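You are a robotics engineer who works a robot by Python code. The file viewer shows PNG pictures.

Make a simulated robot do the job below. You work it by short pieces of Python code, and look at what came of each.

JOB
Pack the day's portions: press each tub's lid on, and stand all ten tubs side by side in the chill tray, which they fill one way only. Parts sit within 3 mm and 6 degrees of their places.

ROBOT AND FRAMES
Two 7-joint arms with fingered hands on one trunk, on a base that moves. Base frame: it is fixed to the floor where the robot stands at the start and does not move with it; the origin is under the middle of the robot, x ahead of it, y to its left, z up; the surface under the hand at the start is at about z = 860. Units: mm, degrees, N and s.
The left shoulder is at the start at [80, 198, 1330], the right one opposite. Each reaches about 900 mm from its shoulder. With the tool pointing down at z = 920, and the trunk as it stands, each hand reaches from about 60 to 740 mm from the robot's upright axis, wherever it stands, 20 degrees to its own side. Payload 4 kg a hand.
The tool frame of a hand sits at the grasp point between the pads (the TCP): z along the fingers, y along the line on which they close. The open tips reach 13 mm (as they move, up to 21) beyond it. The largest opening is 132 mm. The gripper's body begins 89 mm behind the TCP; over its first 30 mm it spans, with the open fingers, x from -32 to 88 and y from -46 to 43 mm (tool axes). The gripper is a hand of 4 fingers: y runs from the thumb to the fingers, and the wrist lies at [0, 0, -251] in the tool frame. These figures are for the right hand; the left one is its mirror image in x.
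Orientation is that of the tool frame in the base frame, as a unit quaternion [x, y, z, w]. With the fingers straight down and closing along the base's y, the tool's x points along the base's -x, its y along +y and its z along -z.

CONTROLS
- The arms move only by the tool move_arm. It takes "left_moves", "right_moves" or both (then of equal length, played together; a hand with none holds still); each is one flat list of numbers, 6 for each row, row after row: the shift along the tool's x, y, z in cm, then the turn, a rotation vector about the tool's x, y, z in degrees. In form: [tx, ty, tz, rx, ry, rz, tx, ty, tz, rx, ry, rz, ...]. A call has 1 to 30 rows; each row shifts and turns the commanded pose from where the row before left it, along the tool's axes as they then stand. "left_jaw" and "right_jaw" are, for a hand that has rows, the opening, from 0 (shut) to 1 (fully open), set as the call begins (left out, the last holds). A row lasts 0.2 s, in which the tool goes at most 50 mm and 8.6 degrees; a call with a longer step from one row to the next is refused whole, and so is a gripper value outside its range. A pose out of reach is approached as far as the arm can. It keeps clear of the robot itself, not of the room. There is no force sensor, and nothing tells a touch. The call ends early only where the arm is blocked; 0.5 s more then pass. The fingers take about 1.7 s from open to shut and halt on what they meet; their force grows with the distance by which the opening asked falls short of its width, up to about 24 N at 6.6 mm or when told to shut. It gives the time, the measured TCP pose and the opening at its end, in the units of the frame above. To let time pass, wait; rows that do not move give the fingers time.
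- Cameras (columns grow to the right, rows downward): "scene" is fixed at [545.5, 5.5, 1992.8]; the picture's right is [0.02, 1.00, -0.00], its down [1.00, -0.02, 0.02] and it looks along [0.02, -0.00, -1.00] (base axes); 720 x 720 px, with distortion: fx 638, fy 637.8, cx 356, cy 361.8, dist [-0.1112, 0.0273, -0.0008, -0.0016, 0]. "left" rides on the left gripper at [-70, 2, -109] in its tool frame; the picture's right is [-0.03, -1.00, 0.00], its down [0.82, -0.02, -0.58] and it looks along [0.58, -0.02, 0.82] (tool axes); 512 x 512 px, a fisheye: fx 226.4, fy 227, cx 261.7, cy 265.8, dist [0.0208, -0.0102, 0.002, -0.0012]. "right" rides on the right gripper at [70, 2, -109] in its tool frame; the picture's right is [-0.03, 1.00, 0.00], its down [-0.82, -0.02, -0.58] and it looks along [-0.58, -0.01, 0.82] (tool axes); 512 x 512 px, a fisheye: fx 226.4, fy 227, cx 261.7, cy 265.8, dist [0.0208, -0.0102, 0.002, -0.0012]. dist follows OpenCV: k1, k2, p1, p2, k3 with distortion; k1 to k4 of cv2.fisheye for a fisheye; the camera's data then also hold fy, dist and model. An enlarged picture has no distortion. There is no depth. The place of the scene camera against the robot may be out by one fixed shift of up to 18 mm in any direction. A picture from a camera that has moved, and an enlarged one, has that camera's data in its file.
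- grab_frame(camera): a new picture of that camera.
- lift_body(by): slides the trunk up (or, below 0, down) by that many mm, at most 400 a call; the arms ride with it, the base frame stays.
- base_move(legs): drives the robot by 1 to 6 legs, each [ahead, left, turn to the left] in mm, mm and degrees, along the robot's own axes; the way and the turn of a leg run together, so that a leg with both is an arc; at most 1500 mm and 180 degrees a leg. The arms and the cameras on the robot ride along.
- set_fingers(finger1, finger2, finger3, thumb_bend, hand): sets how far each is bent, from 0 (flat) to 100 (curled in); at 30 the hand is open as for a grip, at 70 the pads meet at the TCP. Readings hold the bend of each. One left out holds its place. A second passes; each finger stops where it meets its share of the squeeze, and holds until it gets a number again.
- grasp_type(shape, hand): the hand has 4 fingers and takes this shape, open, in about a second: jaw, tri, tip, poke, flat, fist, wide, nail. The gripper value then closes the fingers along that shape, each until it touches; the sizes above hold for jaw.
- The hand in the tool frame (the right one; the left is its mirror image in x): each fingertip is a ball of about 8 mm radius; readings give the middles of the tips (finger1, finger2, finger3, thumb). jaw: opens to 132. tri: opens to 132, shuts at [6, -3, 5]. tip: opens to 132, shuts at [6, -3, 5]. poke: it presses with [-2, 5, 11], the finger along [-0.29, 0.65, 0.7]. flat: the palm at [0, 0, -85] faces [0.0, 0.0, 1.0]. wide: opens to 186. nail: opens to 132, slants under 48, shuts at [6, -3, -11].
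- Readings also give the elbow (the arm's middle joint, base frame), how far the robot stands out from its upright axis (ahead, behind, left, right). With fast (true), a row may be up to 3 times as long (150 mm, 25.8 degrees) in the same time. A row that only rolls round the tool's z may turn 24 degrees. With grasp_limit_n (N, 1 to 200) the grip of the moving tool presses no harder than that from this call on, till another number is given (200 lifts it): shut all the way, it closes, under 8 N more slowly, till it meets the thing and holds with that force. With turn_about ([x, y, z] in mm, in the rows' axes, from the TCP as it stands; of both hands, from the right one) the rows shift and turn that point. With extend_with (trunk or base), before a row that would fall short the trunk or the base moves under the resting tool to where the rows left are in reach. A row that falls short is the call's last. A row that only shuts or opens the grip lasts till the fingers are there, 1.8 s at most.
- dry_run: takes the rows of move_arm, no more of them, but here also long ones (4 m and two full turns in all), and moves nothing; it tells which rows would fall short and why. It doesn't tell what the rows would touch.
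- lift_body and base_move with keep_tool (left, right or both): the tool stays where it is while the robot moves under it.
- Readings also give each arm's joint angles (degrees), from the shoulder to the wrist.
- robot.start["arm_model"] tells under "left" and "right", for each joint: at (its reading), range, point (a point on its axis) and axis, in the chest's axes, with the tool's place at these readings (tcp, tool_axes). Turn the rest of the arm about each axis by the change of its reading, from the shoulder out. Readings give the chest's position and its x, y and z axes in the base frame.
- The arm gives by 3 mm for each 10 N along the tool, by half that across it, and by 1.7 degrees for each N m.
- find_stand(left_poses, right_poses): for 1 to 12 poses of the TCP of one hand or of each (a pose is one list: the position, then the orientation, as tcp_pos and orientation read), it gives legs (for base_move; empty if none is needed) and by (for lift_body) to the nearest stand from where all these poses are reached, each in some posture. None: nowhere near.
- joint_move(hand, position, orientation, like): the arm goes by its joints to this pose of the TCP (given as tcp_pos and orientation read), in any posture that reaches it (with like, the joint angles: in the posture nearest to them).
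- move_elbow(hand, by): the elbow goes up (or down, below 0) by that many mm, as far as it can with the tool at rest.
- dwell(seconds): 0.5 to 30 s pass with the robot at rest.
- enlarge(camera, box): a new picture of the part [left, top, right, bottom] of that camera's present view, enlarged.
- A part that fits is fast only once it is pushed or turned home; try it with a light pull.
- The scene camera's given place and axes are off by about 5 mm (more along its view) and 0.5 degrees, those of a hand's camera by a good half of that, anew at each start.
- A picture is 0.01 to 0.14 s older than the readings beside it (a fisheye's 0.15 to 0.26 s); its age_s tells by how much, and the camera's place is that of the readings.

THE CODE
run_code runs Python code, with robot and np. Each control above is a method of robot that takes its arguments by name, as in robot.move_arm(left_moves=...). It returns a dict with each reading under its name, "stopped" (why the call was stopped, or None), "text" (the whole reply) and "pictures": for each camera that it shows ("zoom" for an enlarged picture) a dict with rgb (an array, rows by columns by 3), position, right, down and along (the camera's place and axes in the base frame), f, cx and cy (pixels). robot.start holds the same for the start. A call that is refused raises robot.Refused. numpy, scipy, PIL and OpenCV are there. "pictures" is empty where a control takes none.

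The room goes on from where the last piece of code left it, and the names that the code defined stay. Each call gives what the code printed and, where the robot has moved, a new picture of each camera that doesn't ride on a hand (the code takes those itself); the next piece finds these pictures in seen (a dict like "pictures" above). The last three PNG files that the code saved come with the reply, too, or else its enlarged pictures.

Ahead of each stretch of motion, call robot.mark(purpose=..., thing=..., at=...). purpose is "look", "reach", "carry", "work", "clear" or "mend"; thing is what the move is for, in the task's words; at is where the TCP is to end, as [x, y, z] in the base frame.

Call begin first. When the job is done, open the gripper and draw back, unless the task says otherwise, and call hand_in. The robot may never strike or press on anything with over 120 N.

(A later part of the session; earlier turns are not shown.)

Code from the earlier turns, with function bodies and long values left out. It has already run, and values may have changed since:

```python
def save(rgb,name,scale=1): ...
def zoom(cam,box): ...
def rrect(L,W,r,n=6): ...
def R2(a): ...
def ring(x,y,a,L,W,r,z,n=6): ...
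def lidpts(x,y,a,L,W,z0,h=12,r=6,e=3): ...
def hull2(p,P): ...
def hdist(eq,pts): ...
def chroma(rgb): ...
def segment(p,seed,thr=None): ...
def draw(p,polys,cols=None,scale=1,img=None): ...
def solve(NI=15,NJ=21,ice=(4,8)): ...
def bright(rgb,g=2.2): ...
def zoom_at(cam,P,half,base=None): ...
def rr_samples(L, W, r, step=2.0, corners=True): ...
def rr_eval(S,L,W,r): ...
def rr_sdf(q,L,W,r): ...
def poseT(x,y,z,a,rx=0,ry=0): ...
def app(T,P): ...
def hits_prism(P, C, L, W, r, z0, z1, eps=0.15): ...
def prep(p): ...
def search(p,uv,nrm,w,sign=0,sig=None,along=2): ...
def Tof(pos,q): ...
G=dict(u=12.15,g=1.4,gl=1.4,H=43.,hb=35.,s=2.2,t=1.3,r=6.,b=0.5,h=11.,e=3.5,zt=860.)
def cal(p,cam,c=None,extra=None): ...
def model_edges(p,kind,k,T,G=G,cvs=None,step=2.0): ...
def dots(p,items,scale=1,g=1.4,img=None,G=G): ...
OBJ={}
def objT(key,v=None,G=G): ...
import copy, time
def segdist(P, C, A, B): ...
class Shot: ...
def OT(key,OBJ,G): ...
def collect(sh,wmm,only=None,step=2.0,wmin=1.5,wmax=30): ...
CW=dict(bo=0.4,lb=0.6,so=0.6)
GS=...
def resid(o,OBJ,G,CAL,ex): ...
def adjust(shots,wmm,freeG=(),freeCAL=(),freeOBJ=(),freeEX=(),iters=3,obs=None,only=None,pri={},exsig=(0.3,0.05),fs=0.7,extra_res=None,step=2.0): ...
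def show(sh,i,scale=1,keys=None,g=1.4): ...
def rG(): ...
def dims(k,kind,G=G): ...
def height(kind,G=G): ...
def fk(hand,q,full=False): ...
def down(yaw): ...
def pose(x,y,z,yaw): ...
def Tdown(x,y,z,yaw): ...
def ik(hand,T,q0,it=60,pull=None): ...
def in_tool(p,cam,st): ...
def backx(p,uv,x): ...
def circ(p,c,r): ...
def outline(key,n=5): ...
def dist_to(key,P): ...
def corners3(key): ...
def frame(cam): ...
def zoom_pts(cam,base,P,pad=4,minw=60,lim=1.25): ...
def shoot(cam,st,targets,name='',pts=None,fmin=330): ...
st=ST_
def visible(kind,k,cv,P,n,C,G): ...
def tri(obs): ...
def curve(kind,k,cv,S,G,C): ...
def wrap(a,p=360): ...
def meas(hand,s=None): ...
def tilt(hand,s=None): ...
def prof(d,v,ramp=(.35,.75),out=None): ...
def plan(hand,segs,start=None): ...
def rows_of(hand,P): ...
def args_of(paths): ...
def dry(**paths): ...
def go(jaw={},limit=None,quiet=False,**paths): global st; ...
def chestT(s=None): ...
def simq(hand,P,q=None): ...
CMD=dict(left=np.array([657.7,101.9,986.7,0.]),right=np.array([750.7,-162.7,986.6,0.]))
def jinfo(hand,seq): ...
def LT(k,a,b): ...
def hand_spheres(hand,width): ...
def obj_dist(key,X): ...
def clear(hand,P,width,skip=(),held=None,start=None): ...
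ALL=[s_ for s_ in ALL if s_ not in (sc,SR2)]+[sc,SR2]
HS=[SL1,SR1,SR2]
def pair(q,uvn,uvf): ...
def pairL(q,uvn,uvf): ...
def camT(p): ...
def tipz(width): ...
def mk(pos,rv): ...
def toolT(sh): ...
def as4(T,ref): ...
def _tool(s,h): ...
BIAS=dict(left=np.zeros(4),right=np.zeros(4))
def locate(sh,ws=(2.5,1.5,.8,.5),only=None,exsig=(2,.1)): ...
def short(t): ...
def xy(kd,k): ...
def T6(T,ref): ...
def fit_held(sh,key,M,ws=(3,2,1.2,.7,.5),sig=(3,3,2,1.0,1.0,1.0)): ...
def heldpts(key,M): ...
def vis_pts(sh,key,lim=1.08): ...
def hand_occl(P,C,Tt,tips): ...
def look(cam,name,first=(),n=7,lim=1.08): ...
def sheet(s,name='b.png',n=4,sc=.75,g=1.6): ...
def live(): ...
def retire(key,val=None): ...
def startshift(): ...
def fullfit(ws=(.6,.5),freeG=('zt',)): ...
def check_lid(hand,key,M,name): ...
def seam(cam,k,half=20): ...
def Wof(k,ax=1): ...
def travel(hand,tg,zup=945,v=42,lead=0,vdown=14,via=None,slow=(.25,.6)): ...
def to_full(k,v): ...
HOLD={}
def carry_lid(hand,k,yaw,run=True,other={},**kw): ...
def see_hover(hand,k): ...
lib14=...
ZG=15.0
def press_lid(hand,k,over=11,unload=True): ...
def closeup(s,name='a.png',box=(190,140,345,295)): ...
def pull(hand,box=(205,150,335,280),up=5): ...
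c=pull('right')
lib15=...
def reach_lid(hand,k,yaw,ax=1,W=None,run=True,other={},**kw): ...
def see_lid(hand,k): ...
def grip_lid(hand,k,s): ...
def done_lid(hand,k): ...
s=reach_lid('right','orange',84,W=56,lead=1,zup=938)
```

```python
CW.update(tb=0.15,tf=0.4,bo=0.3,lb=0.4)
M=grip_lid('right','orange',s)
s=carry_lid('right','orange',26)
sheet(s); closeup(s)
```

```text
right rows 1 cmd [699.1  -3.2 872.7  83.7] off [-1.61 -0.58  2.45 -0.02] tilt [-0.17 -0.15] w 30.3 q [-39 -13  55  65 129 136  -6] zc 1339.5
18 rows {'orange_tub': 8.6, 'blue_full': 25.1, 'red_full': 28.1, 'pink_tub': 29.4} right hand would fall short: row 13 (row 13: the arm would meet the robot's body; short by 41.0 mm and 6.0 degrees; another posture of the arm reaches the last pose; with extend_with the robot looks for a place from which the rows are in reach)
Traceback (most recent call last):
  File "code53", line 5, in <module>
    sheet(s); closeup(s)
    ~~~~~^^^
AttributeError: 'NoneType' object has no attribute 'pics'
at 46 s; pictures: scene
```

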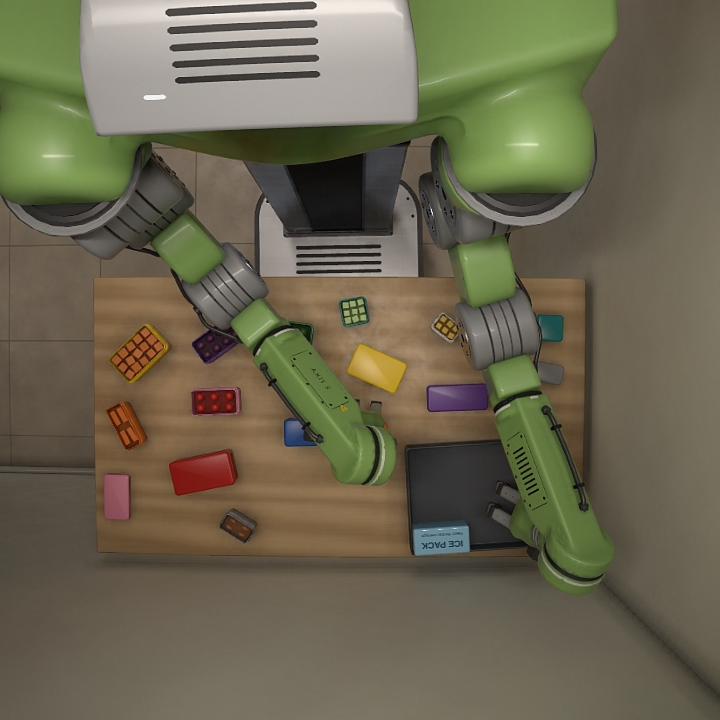

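```python
_travel=travel
BOW=[0,0]
def travel(hand,tg,bow=None,**kw):
    P=_travel(hand,tg,**kw); c=CMD[hand]; d=P[-1,:2]-c[:2]
    if bow is not None and np.linalg.norm(d)>1:
        s_=((P[:,:2]-c[:2])@d)/(d@d); P[:,:2]+=np.outer(4*s_*(1-s_),bow)
    return P
for bw in (20,35,50,70):
    carry_lid('right','orange',26,run=False,bow=(bw,0),v=38)
```

```text
19 rows {'orange_tub': 8.6, 'blue_full': 25.7, 'red_full': 28.1, 'pink_tub': 29.7} every row is in reach
19 rows {'orange_tub': 8.6, 'blue_full': 25.7, 'red_full': 28.1, 'pink_tub': 33.6} every row is in reach
19 rows {'orange_tub': 8.6, 'blue_full': 25.7, 'red_full': 28.1, 'yellow_lid': 36.1} every row is in reach
19 rows {'orange_tub': 8.6, 'blue_full': 25.9, 'red_full': 28.1, 'yellow_lid': 36.1} every row is in reach
at 46 s; pictures: scene
```

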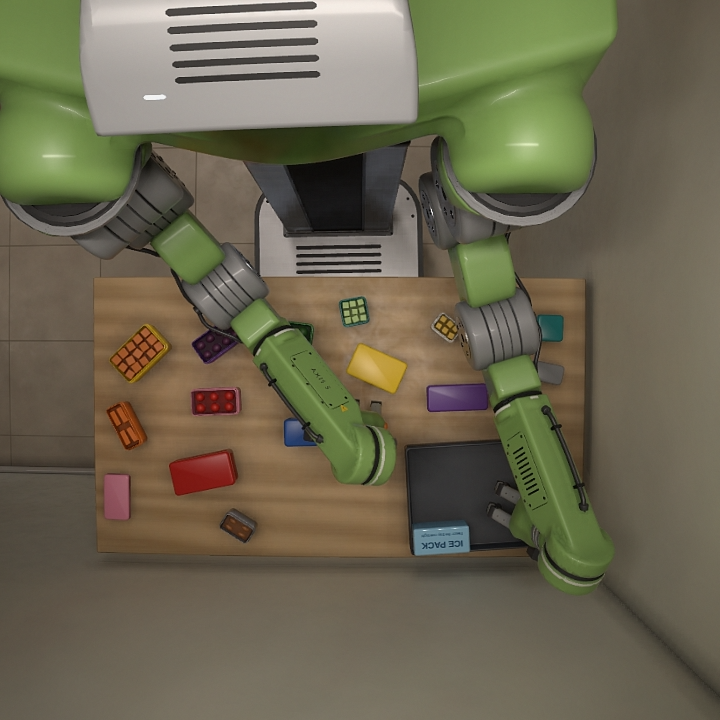

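```python
s=carry_lid('right','orange',26,bow=(45,0),v=38)
sheet(s); closeup(s)
```

```text
19 rows {'orange_tub': 8.6, 'blue_full': 25.7, 'red_full': 28.1, 'yellow_lid': 36.1} every row is in reach
right rows 19 cmd [ 683.9 -418.2  924.1   25.5] off [-3.06 -0.39  0.68  0.05] tilt [ 0.16 -0.2 ] w 29.3 q [ 28 -33  72  73 120 147 -23] zc 1342.3
locate over_orange n 2025 med 0.46 extra [-0.3  -0.49 -0.1   0.01  0.06 -0.06] bias [-1.43 -1.11  1.28 -0.07] tilt [ 0.09 -0.19]
held ('lid', 'orange') n 74 med 0.45 in tool [-1.02  1.28 15.08] rot [ 0.28 -0.8   0.99] world [ 682.82 -417.78   24.44  910.32   -0.11   -0.93] sd [0.14 0.11 0.17 0.26 0.73 0.43]
to go [ -1.59   1.75 -18.61   1.33]
at 50 s; pictures: scene, b.png, a.png
```

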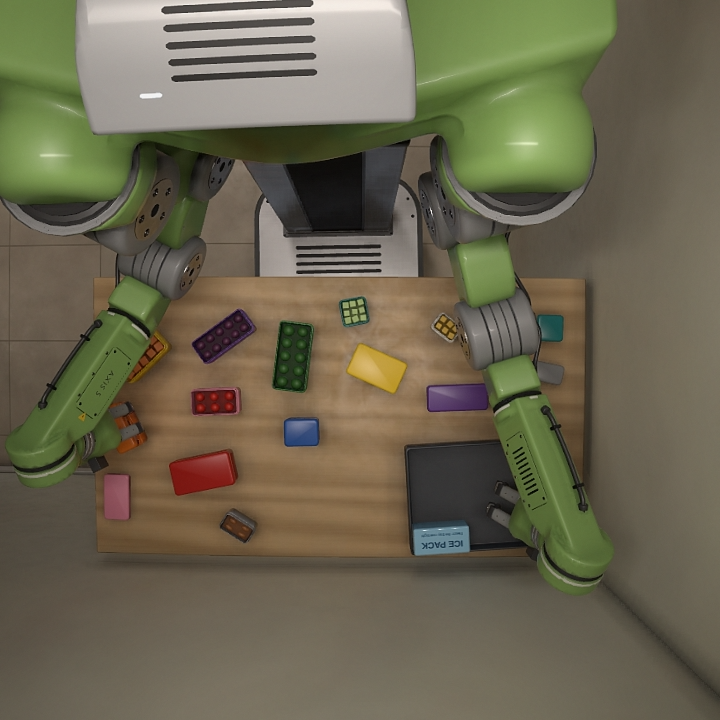

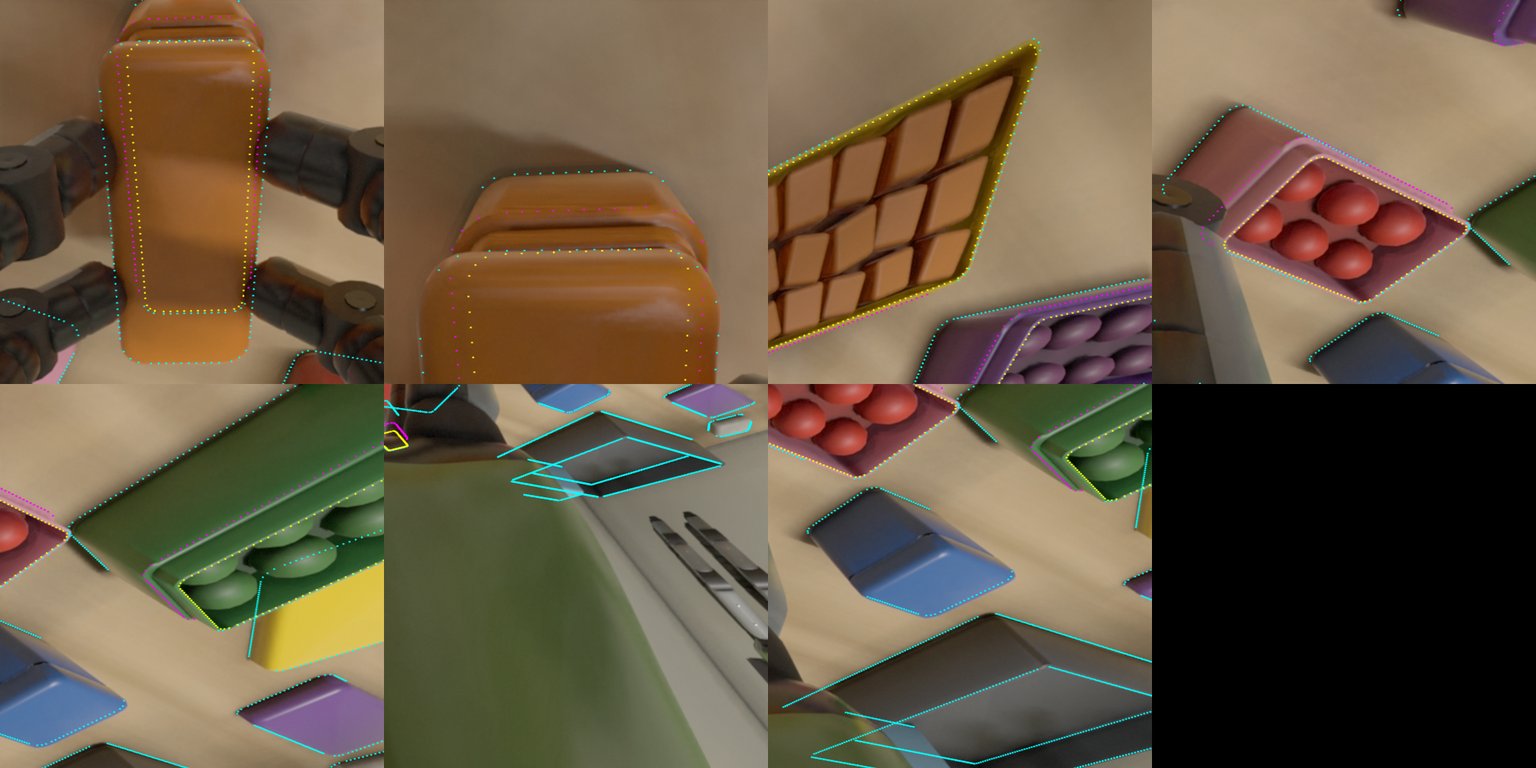

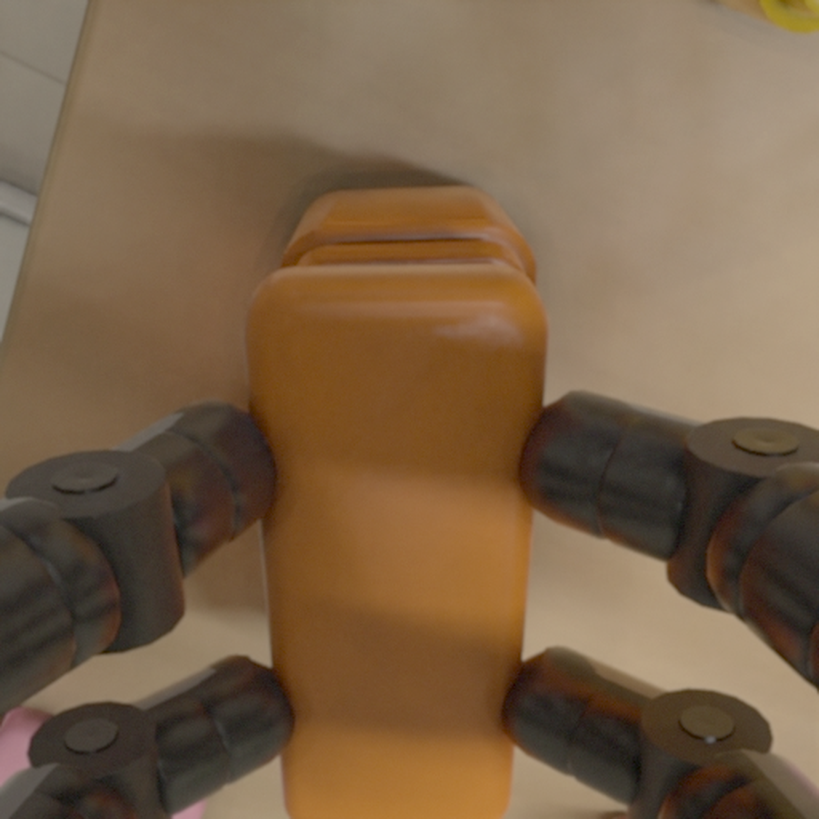

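```python
s=press_lid('right','orange',over=12.5); closeup(s); sheet(s)
```

```text
right rows 16 cmd [ 682.3 -416.5  906.    26.8] off [-1.37  0.76  1.19  0.  ] tilt [ 0.05 -0.22] w 29.4 q [ 28 -32  68  75 123 144 -22] zc 1342.1
locate on_orange n 1679 med 0.61 extra [ 2.64 -0.86  1.59 -0.09  0.06  0.1 ] bias [-0.09 -0.77  2.11  0.1 ] tilt [-0.08 -0.35]
held ('lid', 'orange') n 74 med 0.42 in tool [-0.89  1.08 14.39] rot [ 0.1  -1.02  0.78] world [ 682.46 -415.95   26.14  893.72    0.02   -0.87] sd [0.14 0.12 0.18 0.3  0.91 0.51]
lid - tub [1.22 0.08 2.   0.37] hand [1.33 0.34 0.82 0.16] slip 0.68
at 53 s; pictures: scene, a.png, b.png
```

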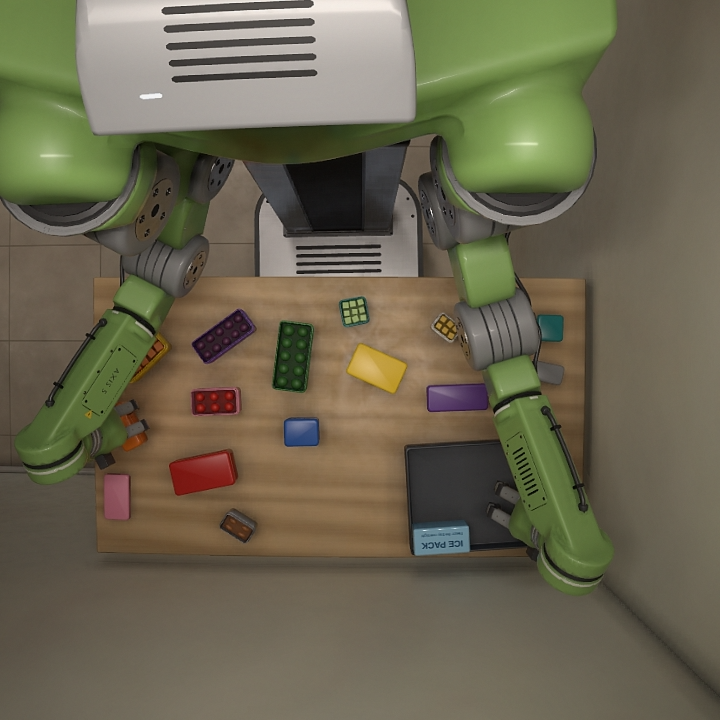

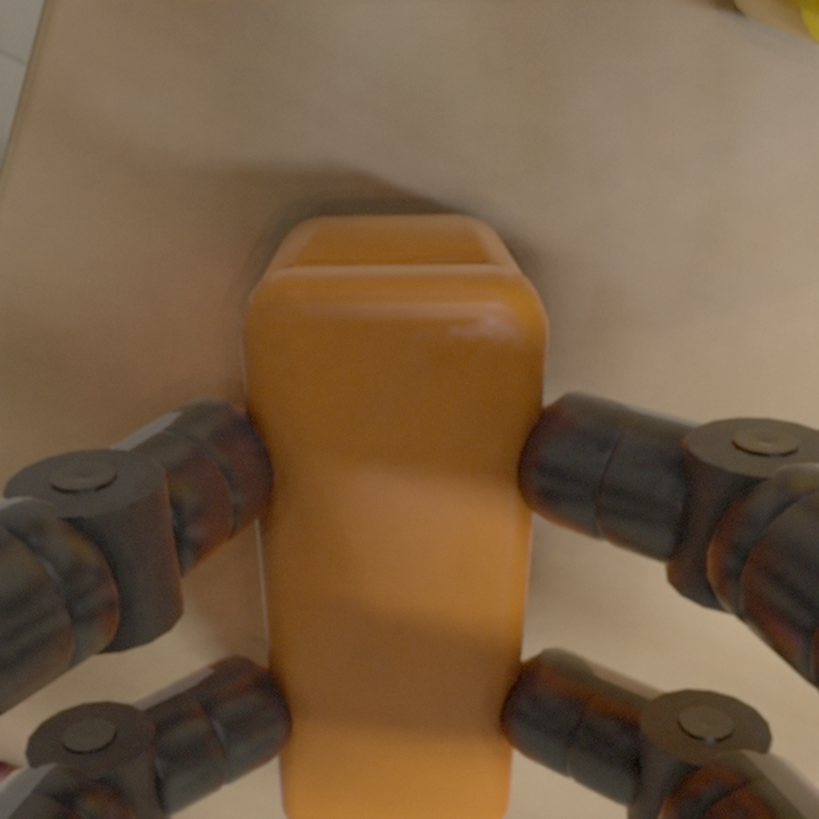

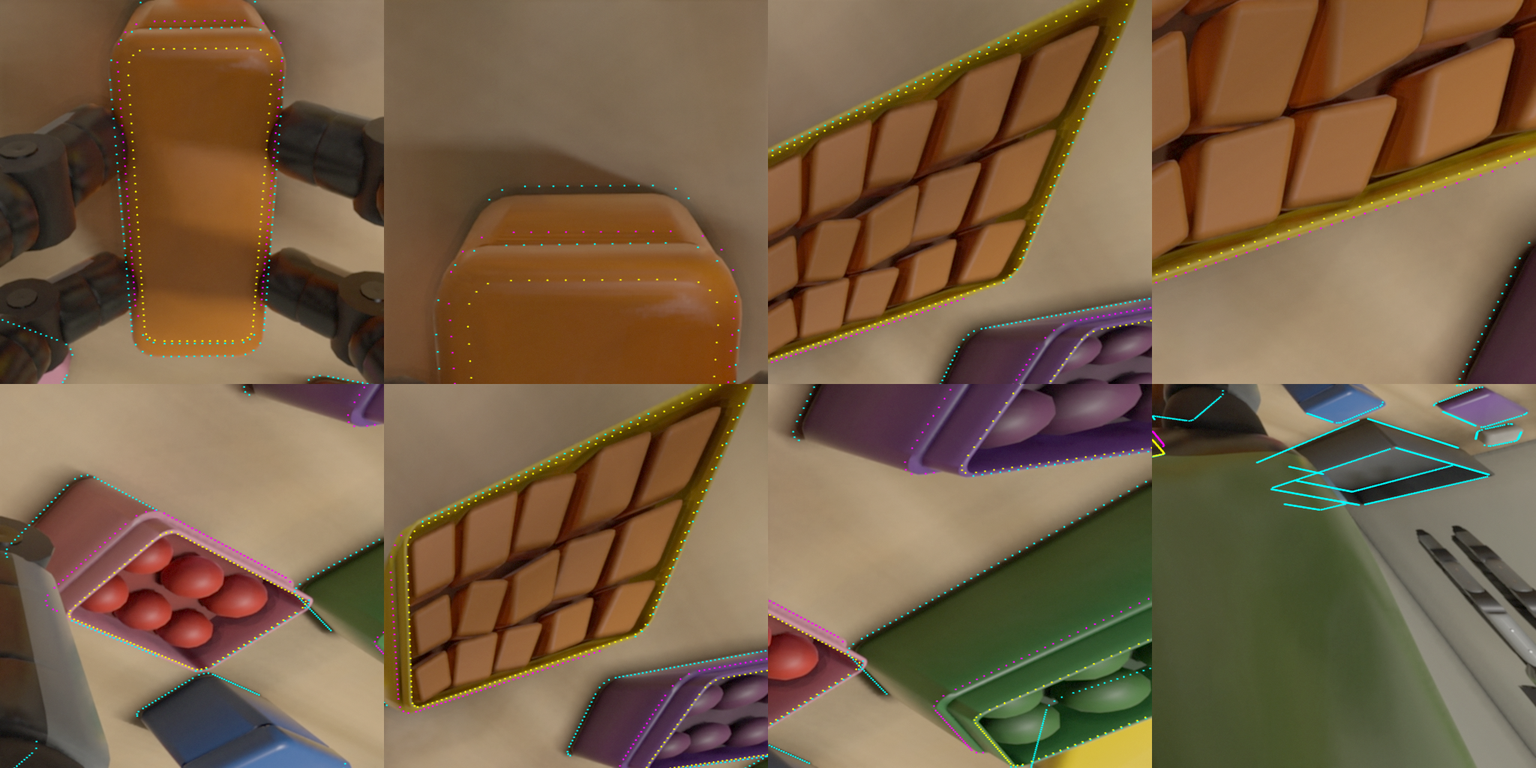

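```python
lib16=r'''
def score_of(r):
    return sum(float((o['w']/(1+(o['r']/.7)**2)).sum()) for o in r['obs'])
def locate(sh,ws=(2.5,1.5,.8,.5),only=None,exsig=(2.5,.1),multi=True):
    h=sh.cam; sh.extra[:]=0; e_pred=np.r_[(CMD[h]+BIAS[h])[:3]-toolT(sh)[:3,3],0,0,0]
    res=[]
    def run(e,ws,step):
        sh.extra[:]=e
        for w in ws: r=adjust([sh],w,freeEX=[sh],exsig=exsig,iters=2,only=only,step=step)
        res.append((score_of(r),sh.extra.copy()))
    run(np.zeros(6),ws,4); run(e_pred,ws[1:],4); run(e_pred,(1,.7,.5),4)
    if multi:
        e=max(res,key=lambda x:x[0])[1]
        for d in np.r_[np.eye(3),-np.eye(3)]: run(e+np.r_[1.4*d,0,0,0],(.9,.6,.5),4)
    sh.extra[:]=max(res,key=lambda x:x[0])[1]
    r=adjust([sh],.5,freeEX=[sh],exsig=exsig,iters=2,only=only)
    T=toolT(sh); b=as4(T,CMD[h][3])-CMD[h]
    print('locate',sh.name,'n',r['n'],'med',round(r['med'],2),'extra',sh.extra.round(2),'bias',b.round(2),'tilt',np.degrees(T[:2,2]).round(2),'scores',[round(x[0]) for x in res])
    return b
'''
exec(lib16)
t0=time.time(); key=('lid','orange')
b=locate(s,only=[x for x in live() if x not in(key,('tub','orange'))]); M2=fit_held(s,key,HOLD['right'][1]); print(OBJ[key][3]-G['zt']-G['hb'],OBJ['tub','orange'],time.time()-t0)
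done_lid('right','orange')
s=reach_lid('right','pink',-2,W=61,lead=1,zup=938)
sheet(s)
```

```text
locate on_orange n 1804 med 0.47 extra [ 2.26 -0.47  0.03  0.03  0.04 -0.05] bias [-0.36 -0.33  0.62 -0.05] tilt [-0.07 -0.23] scores [385, 369, 295, 338, 337, 326, 311, 353, 446]
held ('lid', 'orange') n 76 med 0.44 in tool [-0.88  1.09 14.37] rot [ 0.08 -1.01  0.77] world [ 682.19 -415.48   26.    892.26    0.15   -0.87] sd [0.13 0.11 0.17 0.27 0.71 0.45]
0.5440885724242861 [ 681.24 -416.03   25.76] 21.33430814743042
12 rows {'pink_lid': 7.0, 'orange_full': 11.6, 'yellow_tub': 34.6, 'red_full': 52.4} every row is in reach
right rows 12 cmd [ 813.8 -444.4  886.9   -1.9] off [-2.29 -0.81  0.7   0.11] tilt [-0.34  0.01] w 60.8 q [ 24   6  40  60 128 136  17] zc 1340.7
locate at_pink n 419 med 0.95 extra [ 1.4  -0.89 -0.81  0.17 -0.06  0.01] bias [-0.54 -2.3   0.26 -0.  ] tilt [-0.18  0.1 ] scores [87, 90, 73, 83, 51, 84, 78, 74, 81]
lid check n 112 med 0.2 moved [ 0.04 -0.02 -0.03] ok True
lid in tool [ 0.83  1.11 27.99] yaw -0.07
at 57 s; pictures: scene, b.png
```

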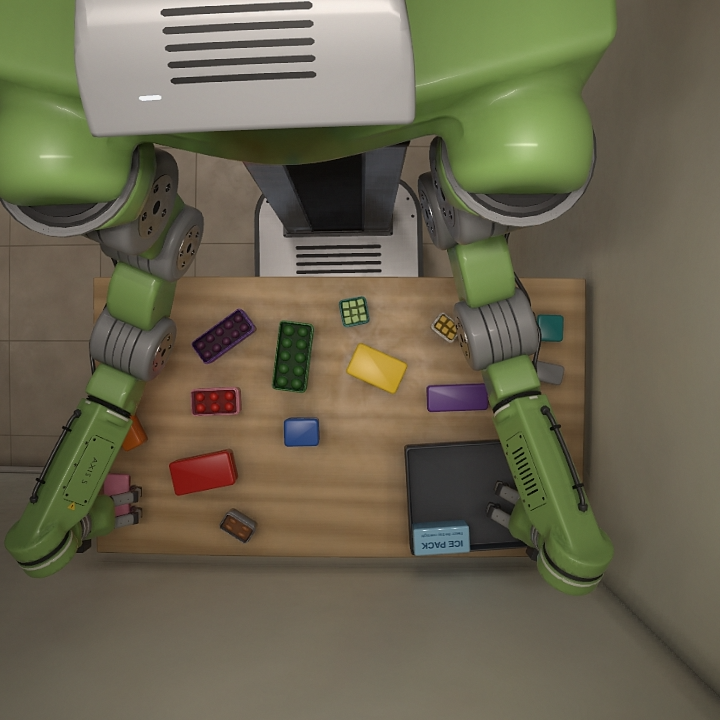

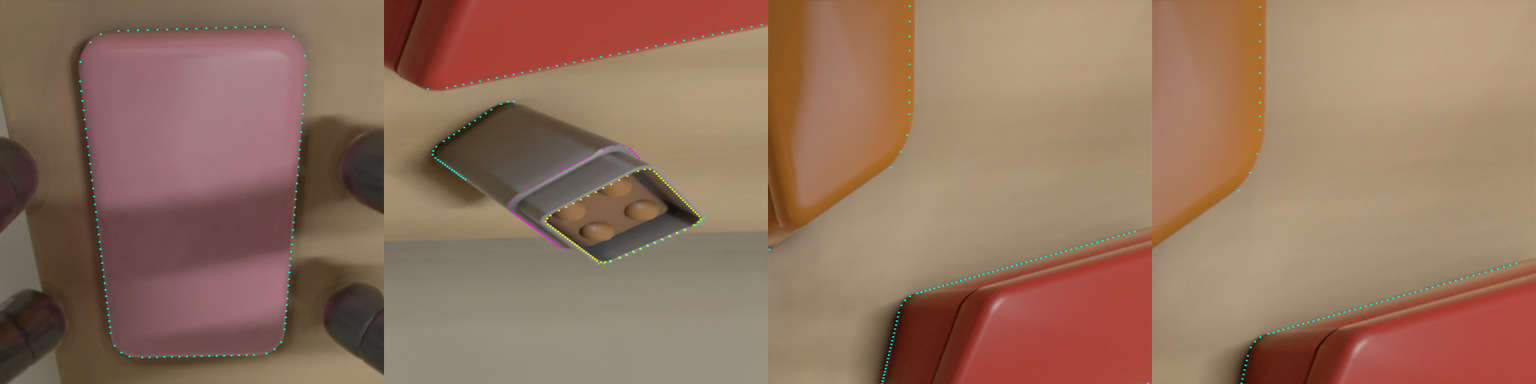

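```python
def refit_scene(keys,ws=(2,1.2,.8,.5),keep=True):
    base=frame('scene'); out=[]
    for key in keys:
        z=zoom_pts('scene',base,corners3(key),minw=120); sh=Shot('scene',[z],live(),st,'sc_'+key[1]); v0=OBJ[key].copy()
        for w in ws: r=adjust([sh],w,freeOBJ=[key],only=[key],iters=2,pri={key:(v0,[3,3,3,1e-3,1e-3,1e-3])})
        print(key,OBJ[key].round(2),'change',(OBJ[key]-v0).round(2),'n',r['n'],'med',round(r['med'],2)); out.append(show(sh,0)[120:600,120:600])
        if keep:
            sh.skip=set(sh.keys)-{key}; ALL.append(sh)
    return out
ims=refit_scene([('full','red'),('full','blue')])
M=grip_lid('right','pink',s)
s=carry_lid('right','pink',91.6)
sheet(s); closeup(s)
```

```text
('full', 'red') [ 763.85 -280.59  101.07] change [ 0.05 -0.59 -0.03] n 148 med 0.72
('full', 'blue') [ 695.01 -107.4   -89.55] change [ 0.19 -1.12  0.01] n 86 med 0.57
right rows 1 cmd [ 812.9 -443.2  873.9   -2. ] off [-1.4  -0.29  0.78  0.18] tilt [-0.34  0.01] w 41.8 q [ 24   6  38  61 130 134  19] zc 1340.7
19 rows {'pink_tub': 9.7, 'red_full': 28.1, 'orange_full': 28.1, 'purple_tub': 35.3} right hand would fall short: row 14 (row 14: the arm would meet the robot's body; short by 23.0 mm and 8.0 degrees; another posture of the arm reaches the last pose; with extend_with the robot looks for a place from which the rows are in reach)
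Traceback (most recent call last):
  File "code58", line 14, in <module>
    sheet(s); closeup(s)
    ~~~~~^^^
AttributeError: 'NoneType' object has no attribute 'pics'
at 60 s; pictures: scene, 359_zoom.png, 360_zoom.png
```

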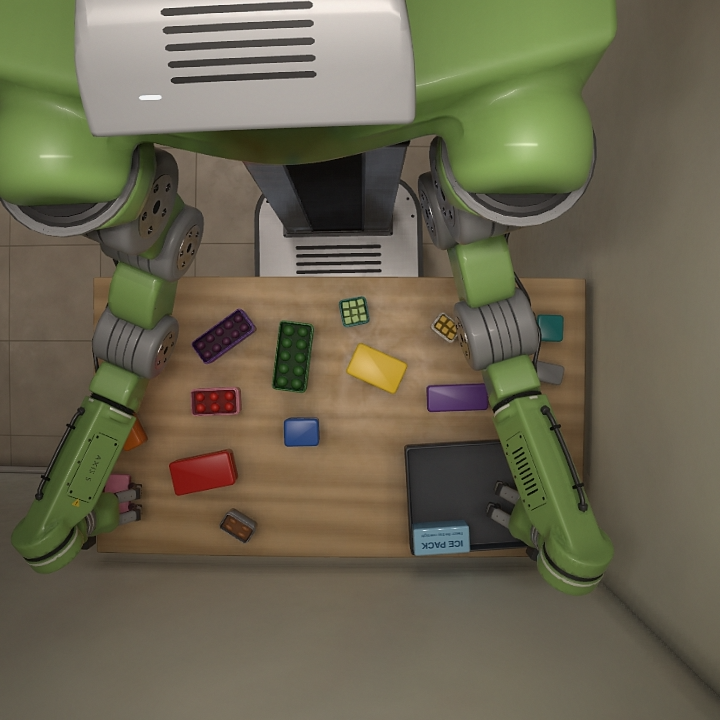

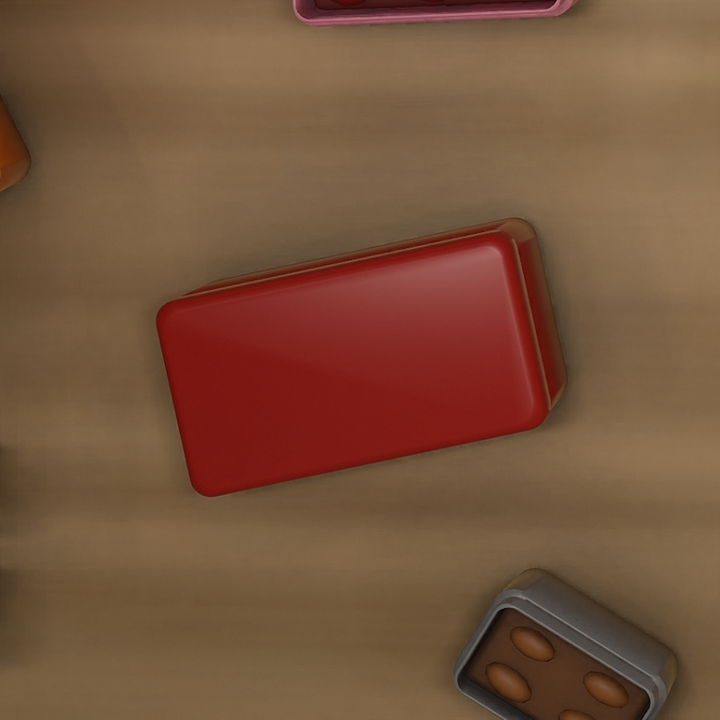

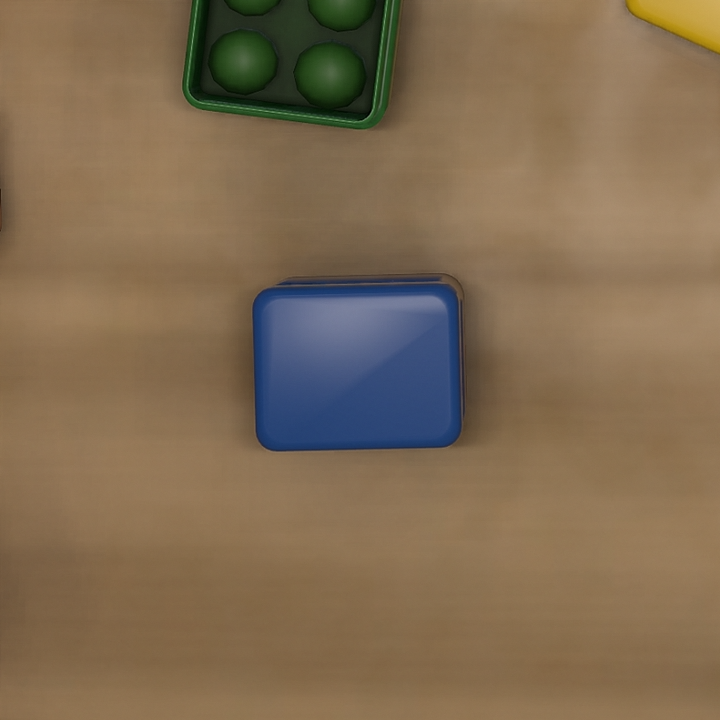

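```python
_curve3=curve; G['dF']=0.; GS['dF']=(0,1.5)
def curve(kind,k,cv,S,G,C):
    P,tg,n=_curve3(kind,k,cv,S,G,C)
    if kind=='full' and cv=='lt': P=P+[0,0,G['dF']]
    return P,tg,n
_travel2=travel
def travel(hand,tg,bow='auto',other={},**kw):
    if not isinstance(bow,str): return _travel2(hand,tg,bow=bow,**kw)
    sh=np.array(st['chest position'][:2])+[78,198 if hand=='left' else -198]
    a=CMD[hand][:2]; b=np.array(tg[:2]); d=(b-a)/max(np.linalg.norm(b-a),1e-6); n=np.array([d[1],-d[0]])
    if n[0]<0: n=-n
    for i,bw in enumerate((0,15,30,45,60,80)):
        kw2=dict(kw); kw2['v']=min(kw.get('v',42),42 if bw<20 else 37)
        if 'every row' in dry(**{hand:_travel2(hand,tg,bow=n*bw,**kw2)},**other):
            if bw:
                P=_travel2(hand,tg,bow=n*(bw+12),**kw2)
                if 'every row' in dry(**{hand:P},**other): print('bow',bw+12); return P
            return _travel2(hand,tg,bow=n*bw,**kw2)
    return _travel2(hand,tg,bow=None,**kw)
s=carry_lid('right','pink',91.6)
sheet(s); closeup(s)
```

```text
bow 27
19 rows {'pink_tub': 9.7, 'red_full': 28.1, 'purple_tub': 35.3, 'orange_full': 35.4} every row is in reach
right rows 19 cmd [ 642.2 -253.7  925.3   91.5] off [-1.8  -0.44  0.51 -0.04] tilt [ 0.   -0.16] w 41.7 q [ -1 -54  76  90 122 145 -58] zc 1339.2
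locate over_pink n 1114 med 0.36 extra [ 0.43 -1.51  2.05 -0.    0.01  0.06] bias [-2.14  0.12  2.69  0.02] tilt [ 0.04 -0.13] scores [337, 190, 130, 205, 216, 185, 227, 207, 183]
held ('lid', 'pink') n 106 med 0.38 in tool [-0.9   1.05 14.6 ] rot [-0.45 -0.73  0.54] world [ 639.   -252.7    90.97  913.38    0.59    0.42] sd [0.07 0.13 0.14 0.22 0.28 0.51]
to go [  1.66  -3.28 -21.67   0.53]
at 64 s; pictures: scene, b.png, a.png
```

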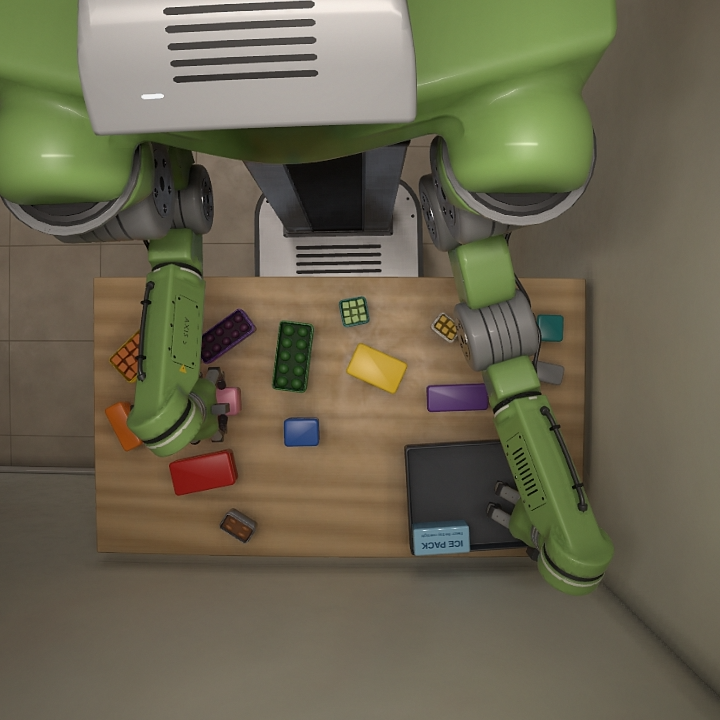

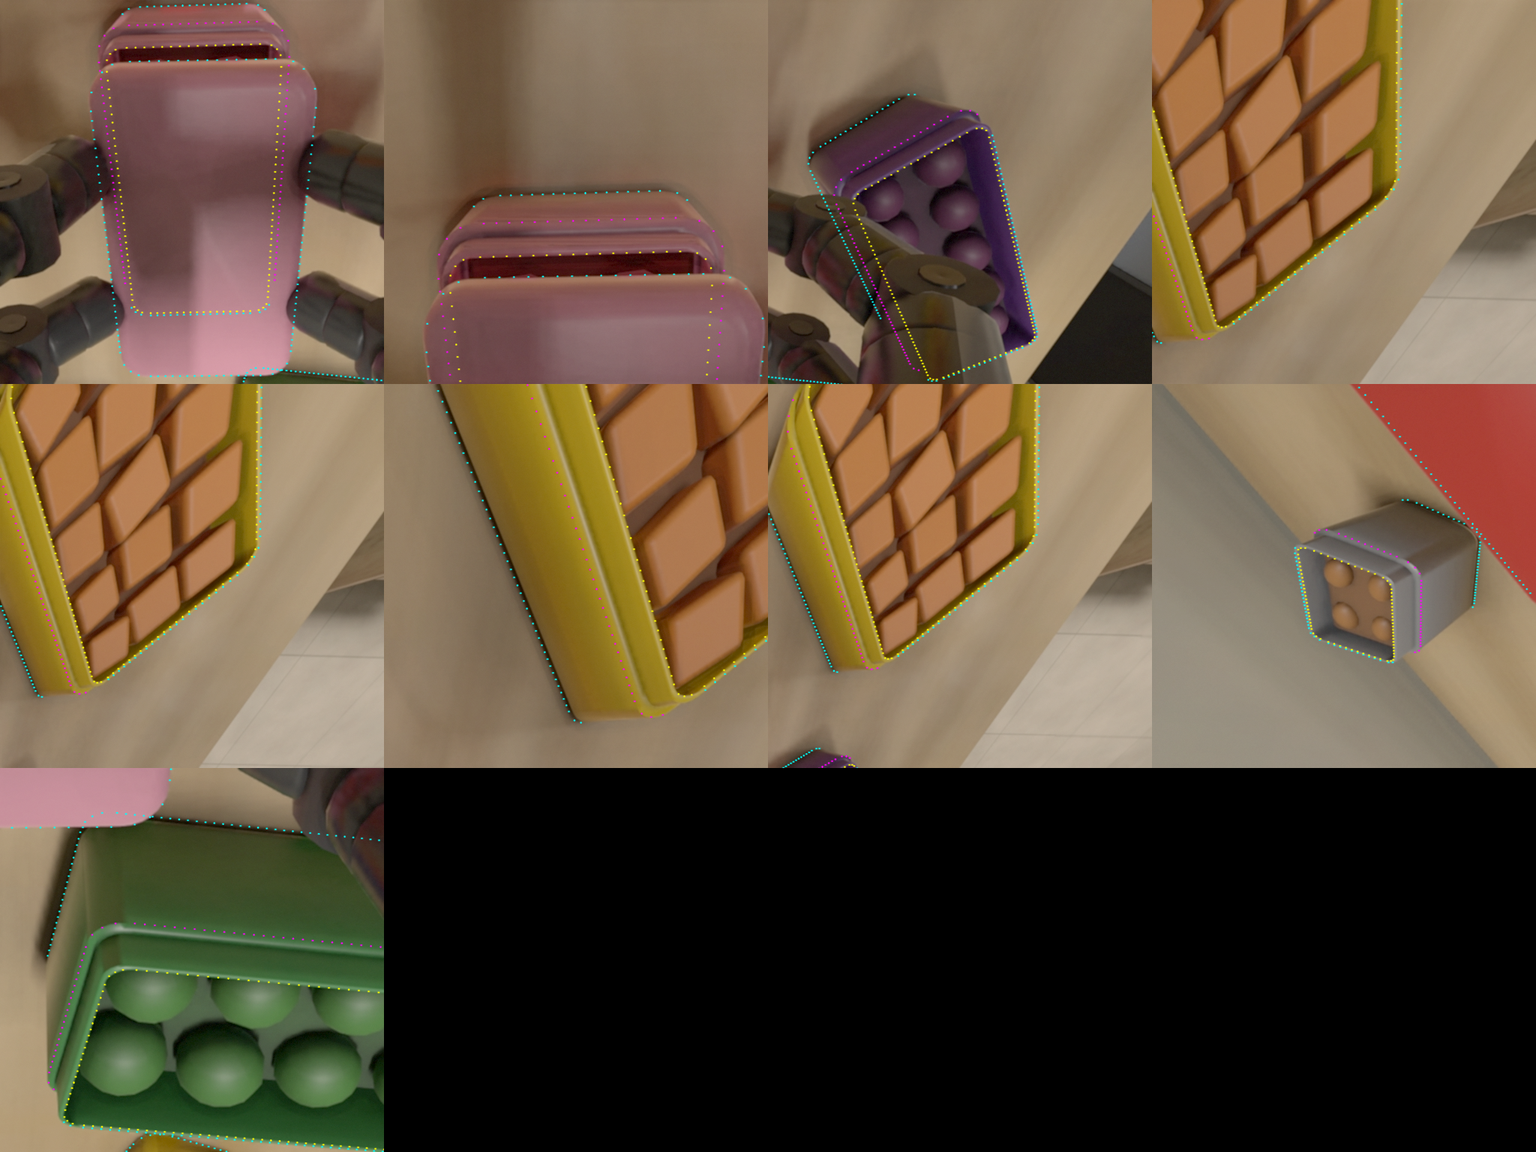

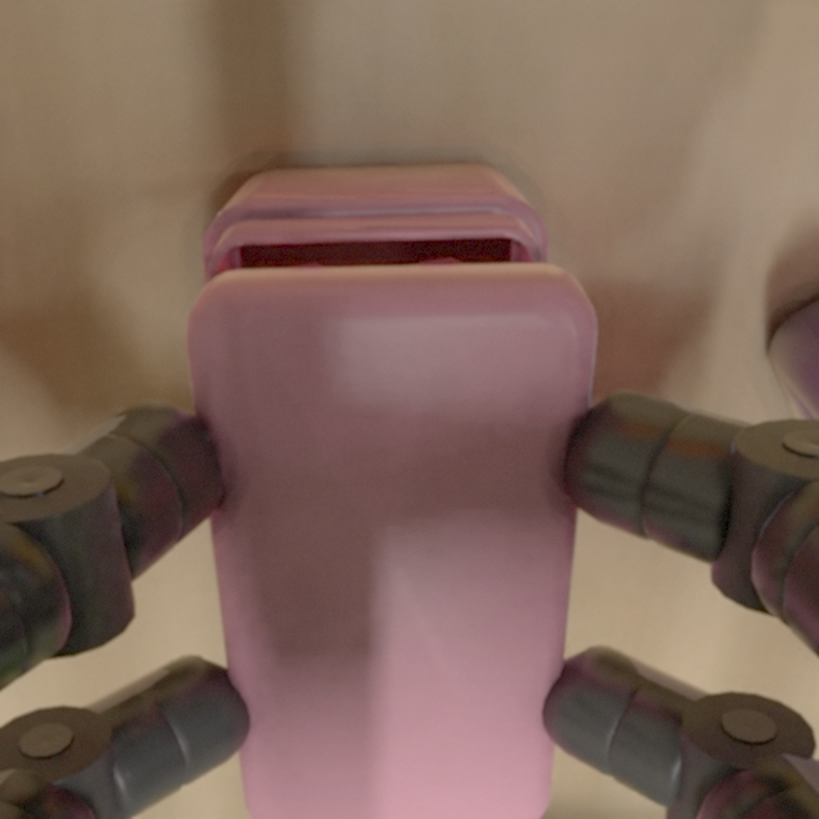

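```python
s=press_lid('right','pink',over=12.5); closeup(s)
```

```text
right rows 16 cmd [ 643.9 -256.9  904.1   92. ] off [-2.06 -0.96  2.78 -0.08] tilt [ 0.09 -0.24] w 42.5 q [  0 -52  71  90 125 141 -57] zc 1339.0
locate on_pink n 1087 med 0.27 extra [ 0.99 -1.41 -0.15  0.13  0.05  0.02] bias [-1.92  0.1   2.9  -0.01] tilt [ 0.11 -0.19] scores [326, 325, 330, 186, 236, 176, 213, 228, 218]
held ('lid', 'pink') n 89 med 0.37 in tool [-1.08  1.22 13.93] rot [-0.52 -0.7   0.56] world [ 640.72 -255.85   91.44  893.09    0.5     0.43] sd [0.08 0.15 0.18 0.3  0.36 0.59]
lid - tub [ 0.06  0.14  1.38 -0.05] hand [ 0.22 -0.01  0.21 -0.03] slip 0.67
at 68 s; pictures: scene, a.png
```

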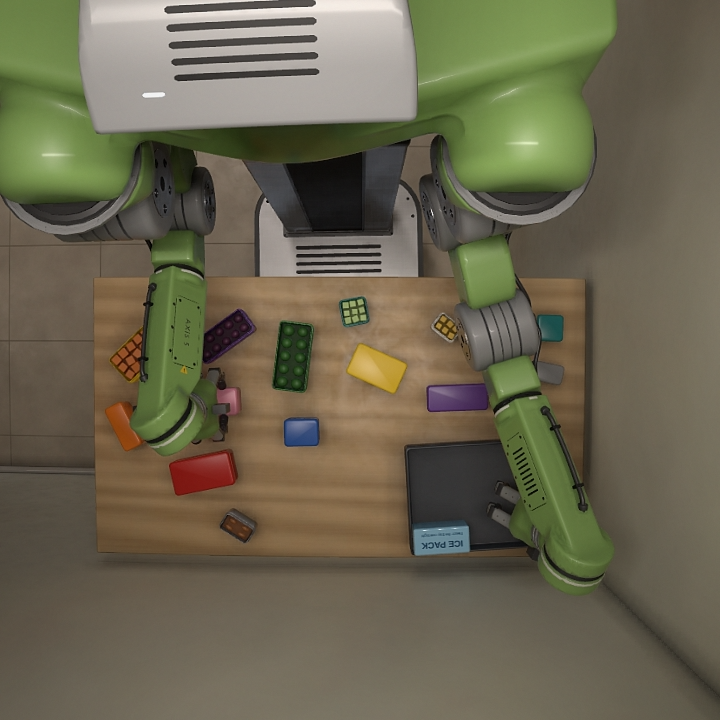

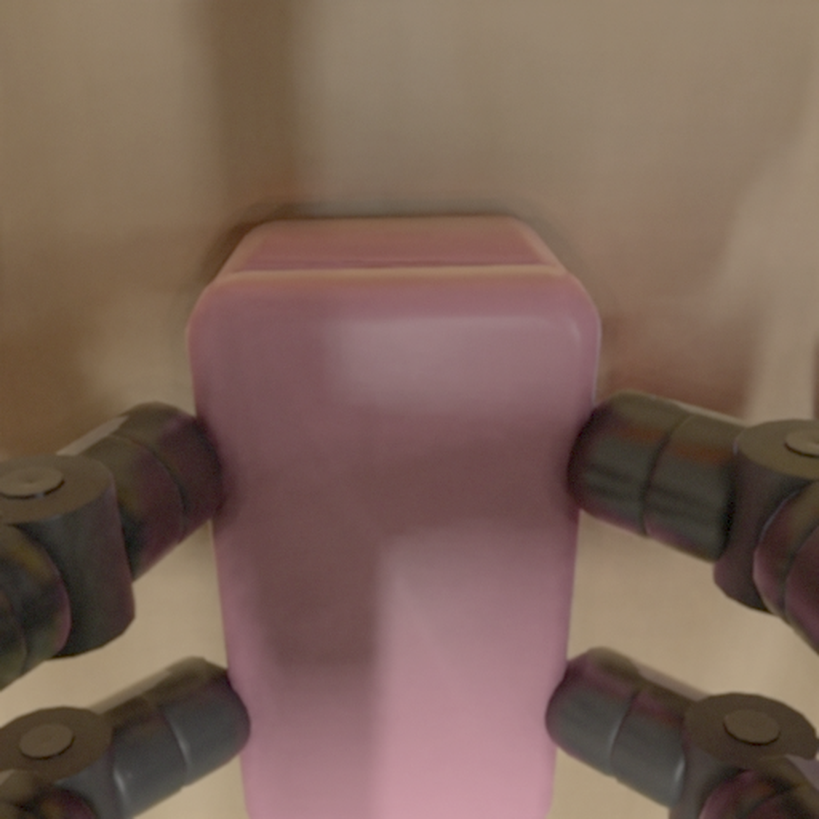

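```python
c=pull('right',box=(215,150,325,260))
```

```text
at 68 s; pictures: scene, a.png
```

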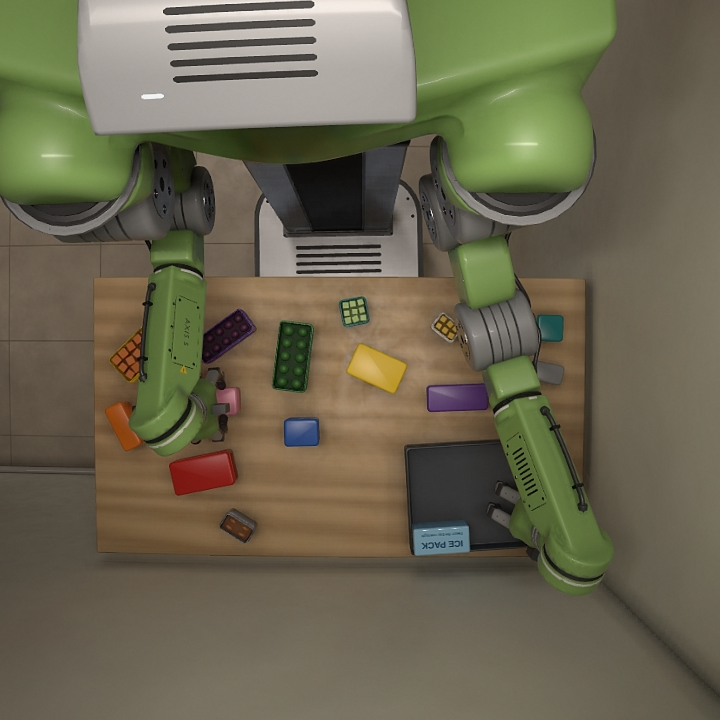

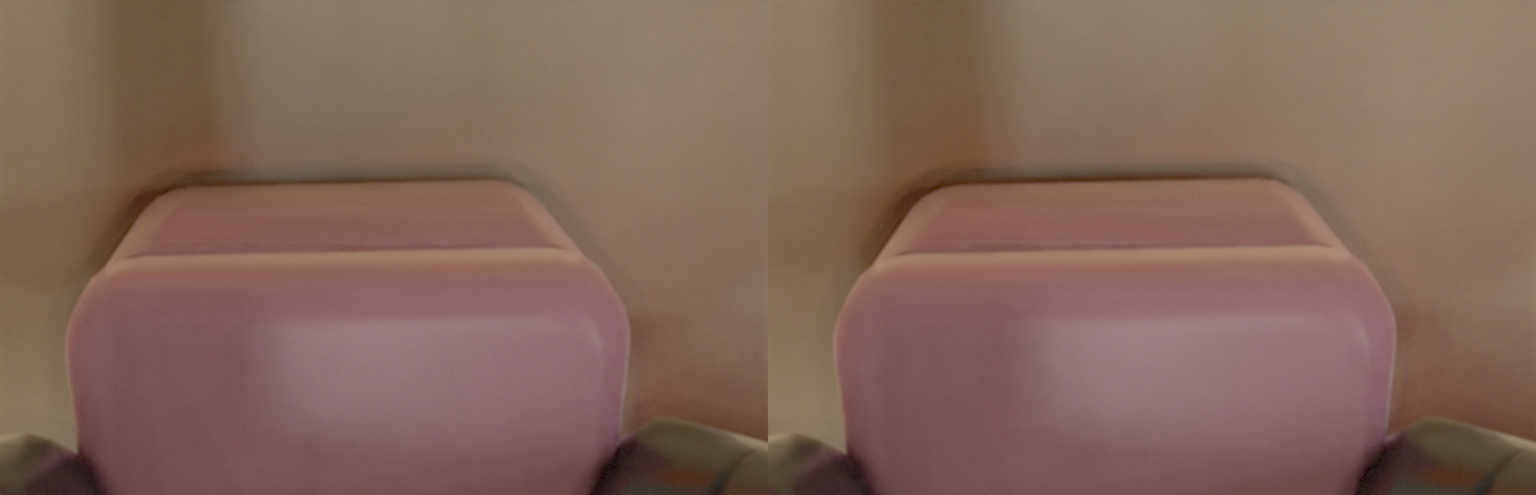

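```python
go(right=[c+[0,0,2,0],c+[0,0,-.7,0]],quiet=True); done_lid('right','pink')
v=OBJ['lid','yellow']
P=travel('right',[v[0],v[1],940,v[2]],lead=1,zup=940); print(len(P),clear('right',P+BIAS['right'],73,start=CMD['right']+BIAS['right']),short(dry(right=P)))
robot.mark(purpose='reach',thing='yellow lid',at=[v[0],v[1],874])
go(right=P,jaw={'right':73})
def drive(leg,keep=None):
    global st
    before={h:meas(h) for h in CMD}; r=robot.base_move(legs=[leg],**({'keep_tool':keep} if keep else {})); st={k:v for k,v in r.items() if k!='pictures'}
    print('stopped',r['stopped'],st['robot x, y, heading'],st['chest position'])
    for h in CMD:
        if keep not in (h,'both'): CMD[h]=CMD[h]+[leg[0],leg[1],0,0]
        print(h,'cmd',CMD[h].round(1),'off',(meas(h)-CMD[h]).round(2),'tilt',tilt(h).round(2),'q',np.round(st[h+'_joint angles']).astype(int))
drive([-170,40,0],keep='right')
```

```text
12 {'pink_full': 12.0, 'purple_tub': 13.9, 'red_full': 27.9, 'blue_full': 28.1} every row is in reach
right rows 12 cmd [590.5  23.3 937.3  64.7] off [-3.25  0.78  1.99 -0.14] tilt [-0.33 -0.34] w 73.8 q [-54 -27  67  75 114 155  13] zc 1351.0
stopped None [137.8, -22.0, 0.3] [135.4, -18.7, 1350.5]
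left cmd [645.  296.  965.  159.4] off [-0.8   2.9   0.3  -0.02] tilt [ 0.09 -0.13] q [ 16  -3  62  56 117 152 -10]
right cmd [590.5  23.3 937.3  64.7] off [-1.75  2.18  1.79 -0.05] tilt [-0.39 -0.25] q [-33  -3  57  57 122 146   0]
at 77 s; pictures: scene
```

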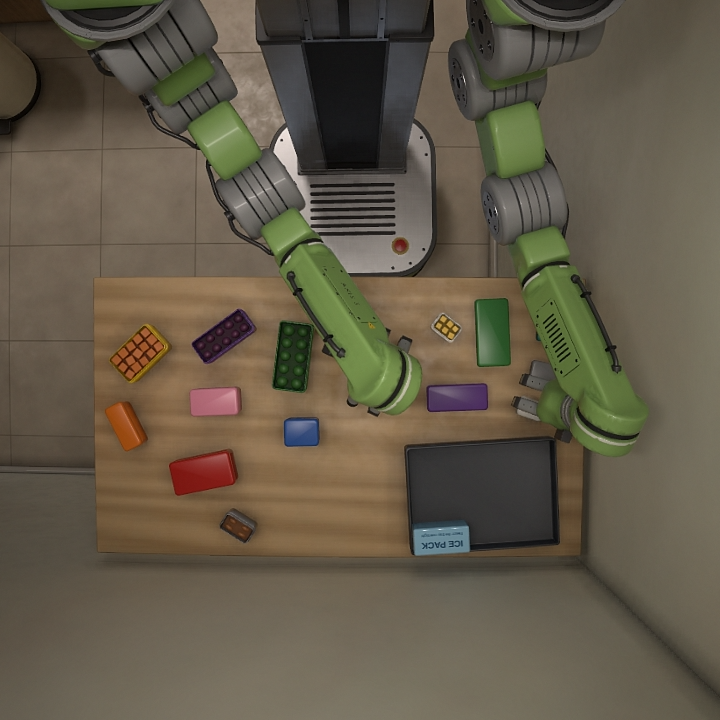

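```python
ims=refit_scene([('full','orange'),('full','pink')])
sl=look('left','LA',[('lid','white'),('lid','grey')],n=6); BIAS['left']=locate(sl,ws=(5,3,1.5,.8,.5)); ALL.append(sl); HS.append(sl)
s=see_lid('right','yellow')
sheet(sl,'a.png'); sheet(s,'b.png')
```

```text
('full', 'orange') [ 681.59 -416.32   25.93] change [-0.6  -0.84 -0.06] n 100 med 0.11
('full', 'pink') [ 640.23 -255.94   91.41] change [-0.49 -0.09 -0.04] n 112 med 0.29
locate LA n 1475 med 0.36 extra [ 0.85  0.35 -0.78 -0.1  -0.03 -0.08] bias [-1.22  2.35 -0.59 -0.1 ] tilt [ 0.02 -0.17] scores [419, 420, 182, 307, 365, 420, 275, 243, 408]
locate at_yellow n 1046 med 0.44 extra [ 0.05 -0.22  0.59  0.08  0.   -0.01] bias [-1.27  1.98  1.72 -0.02] tilt [-0.35 -0.16] scores [288, 162, 159, 145, 185, 194, 171, 221, 249]
lid check n 136 med 0.32 moved [ 0.07  0.18 -0.08] ok True
lid in tool [ 1.65 -0.37 79.85] yaw 0.04
at 77 s; pictures: a.png, b.png
```

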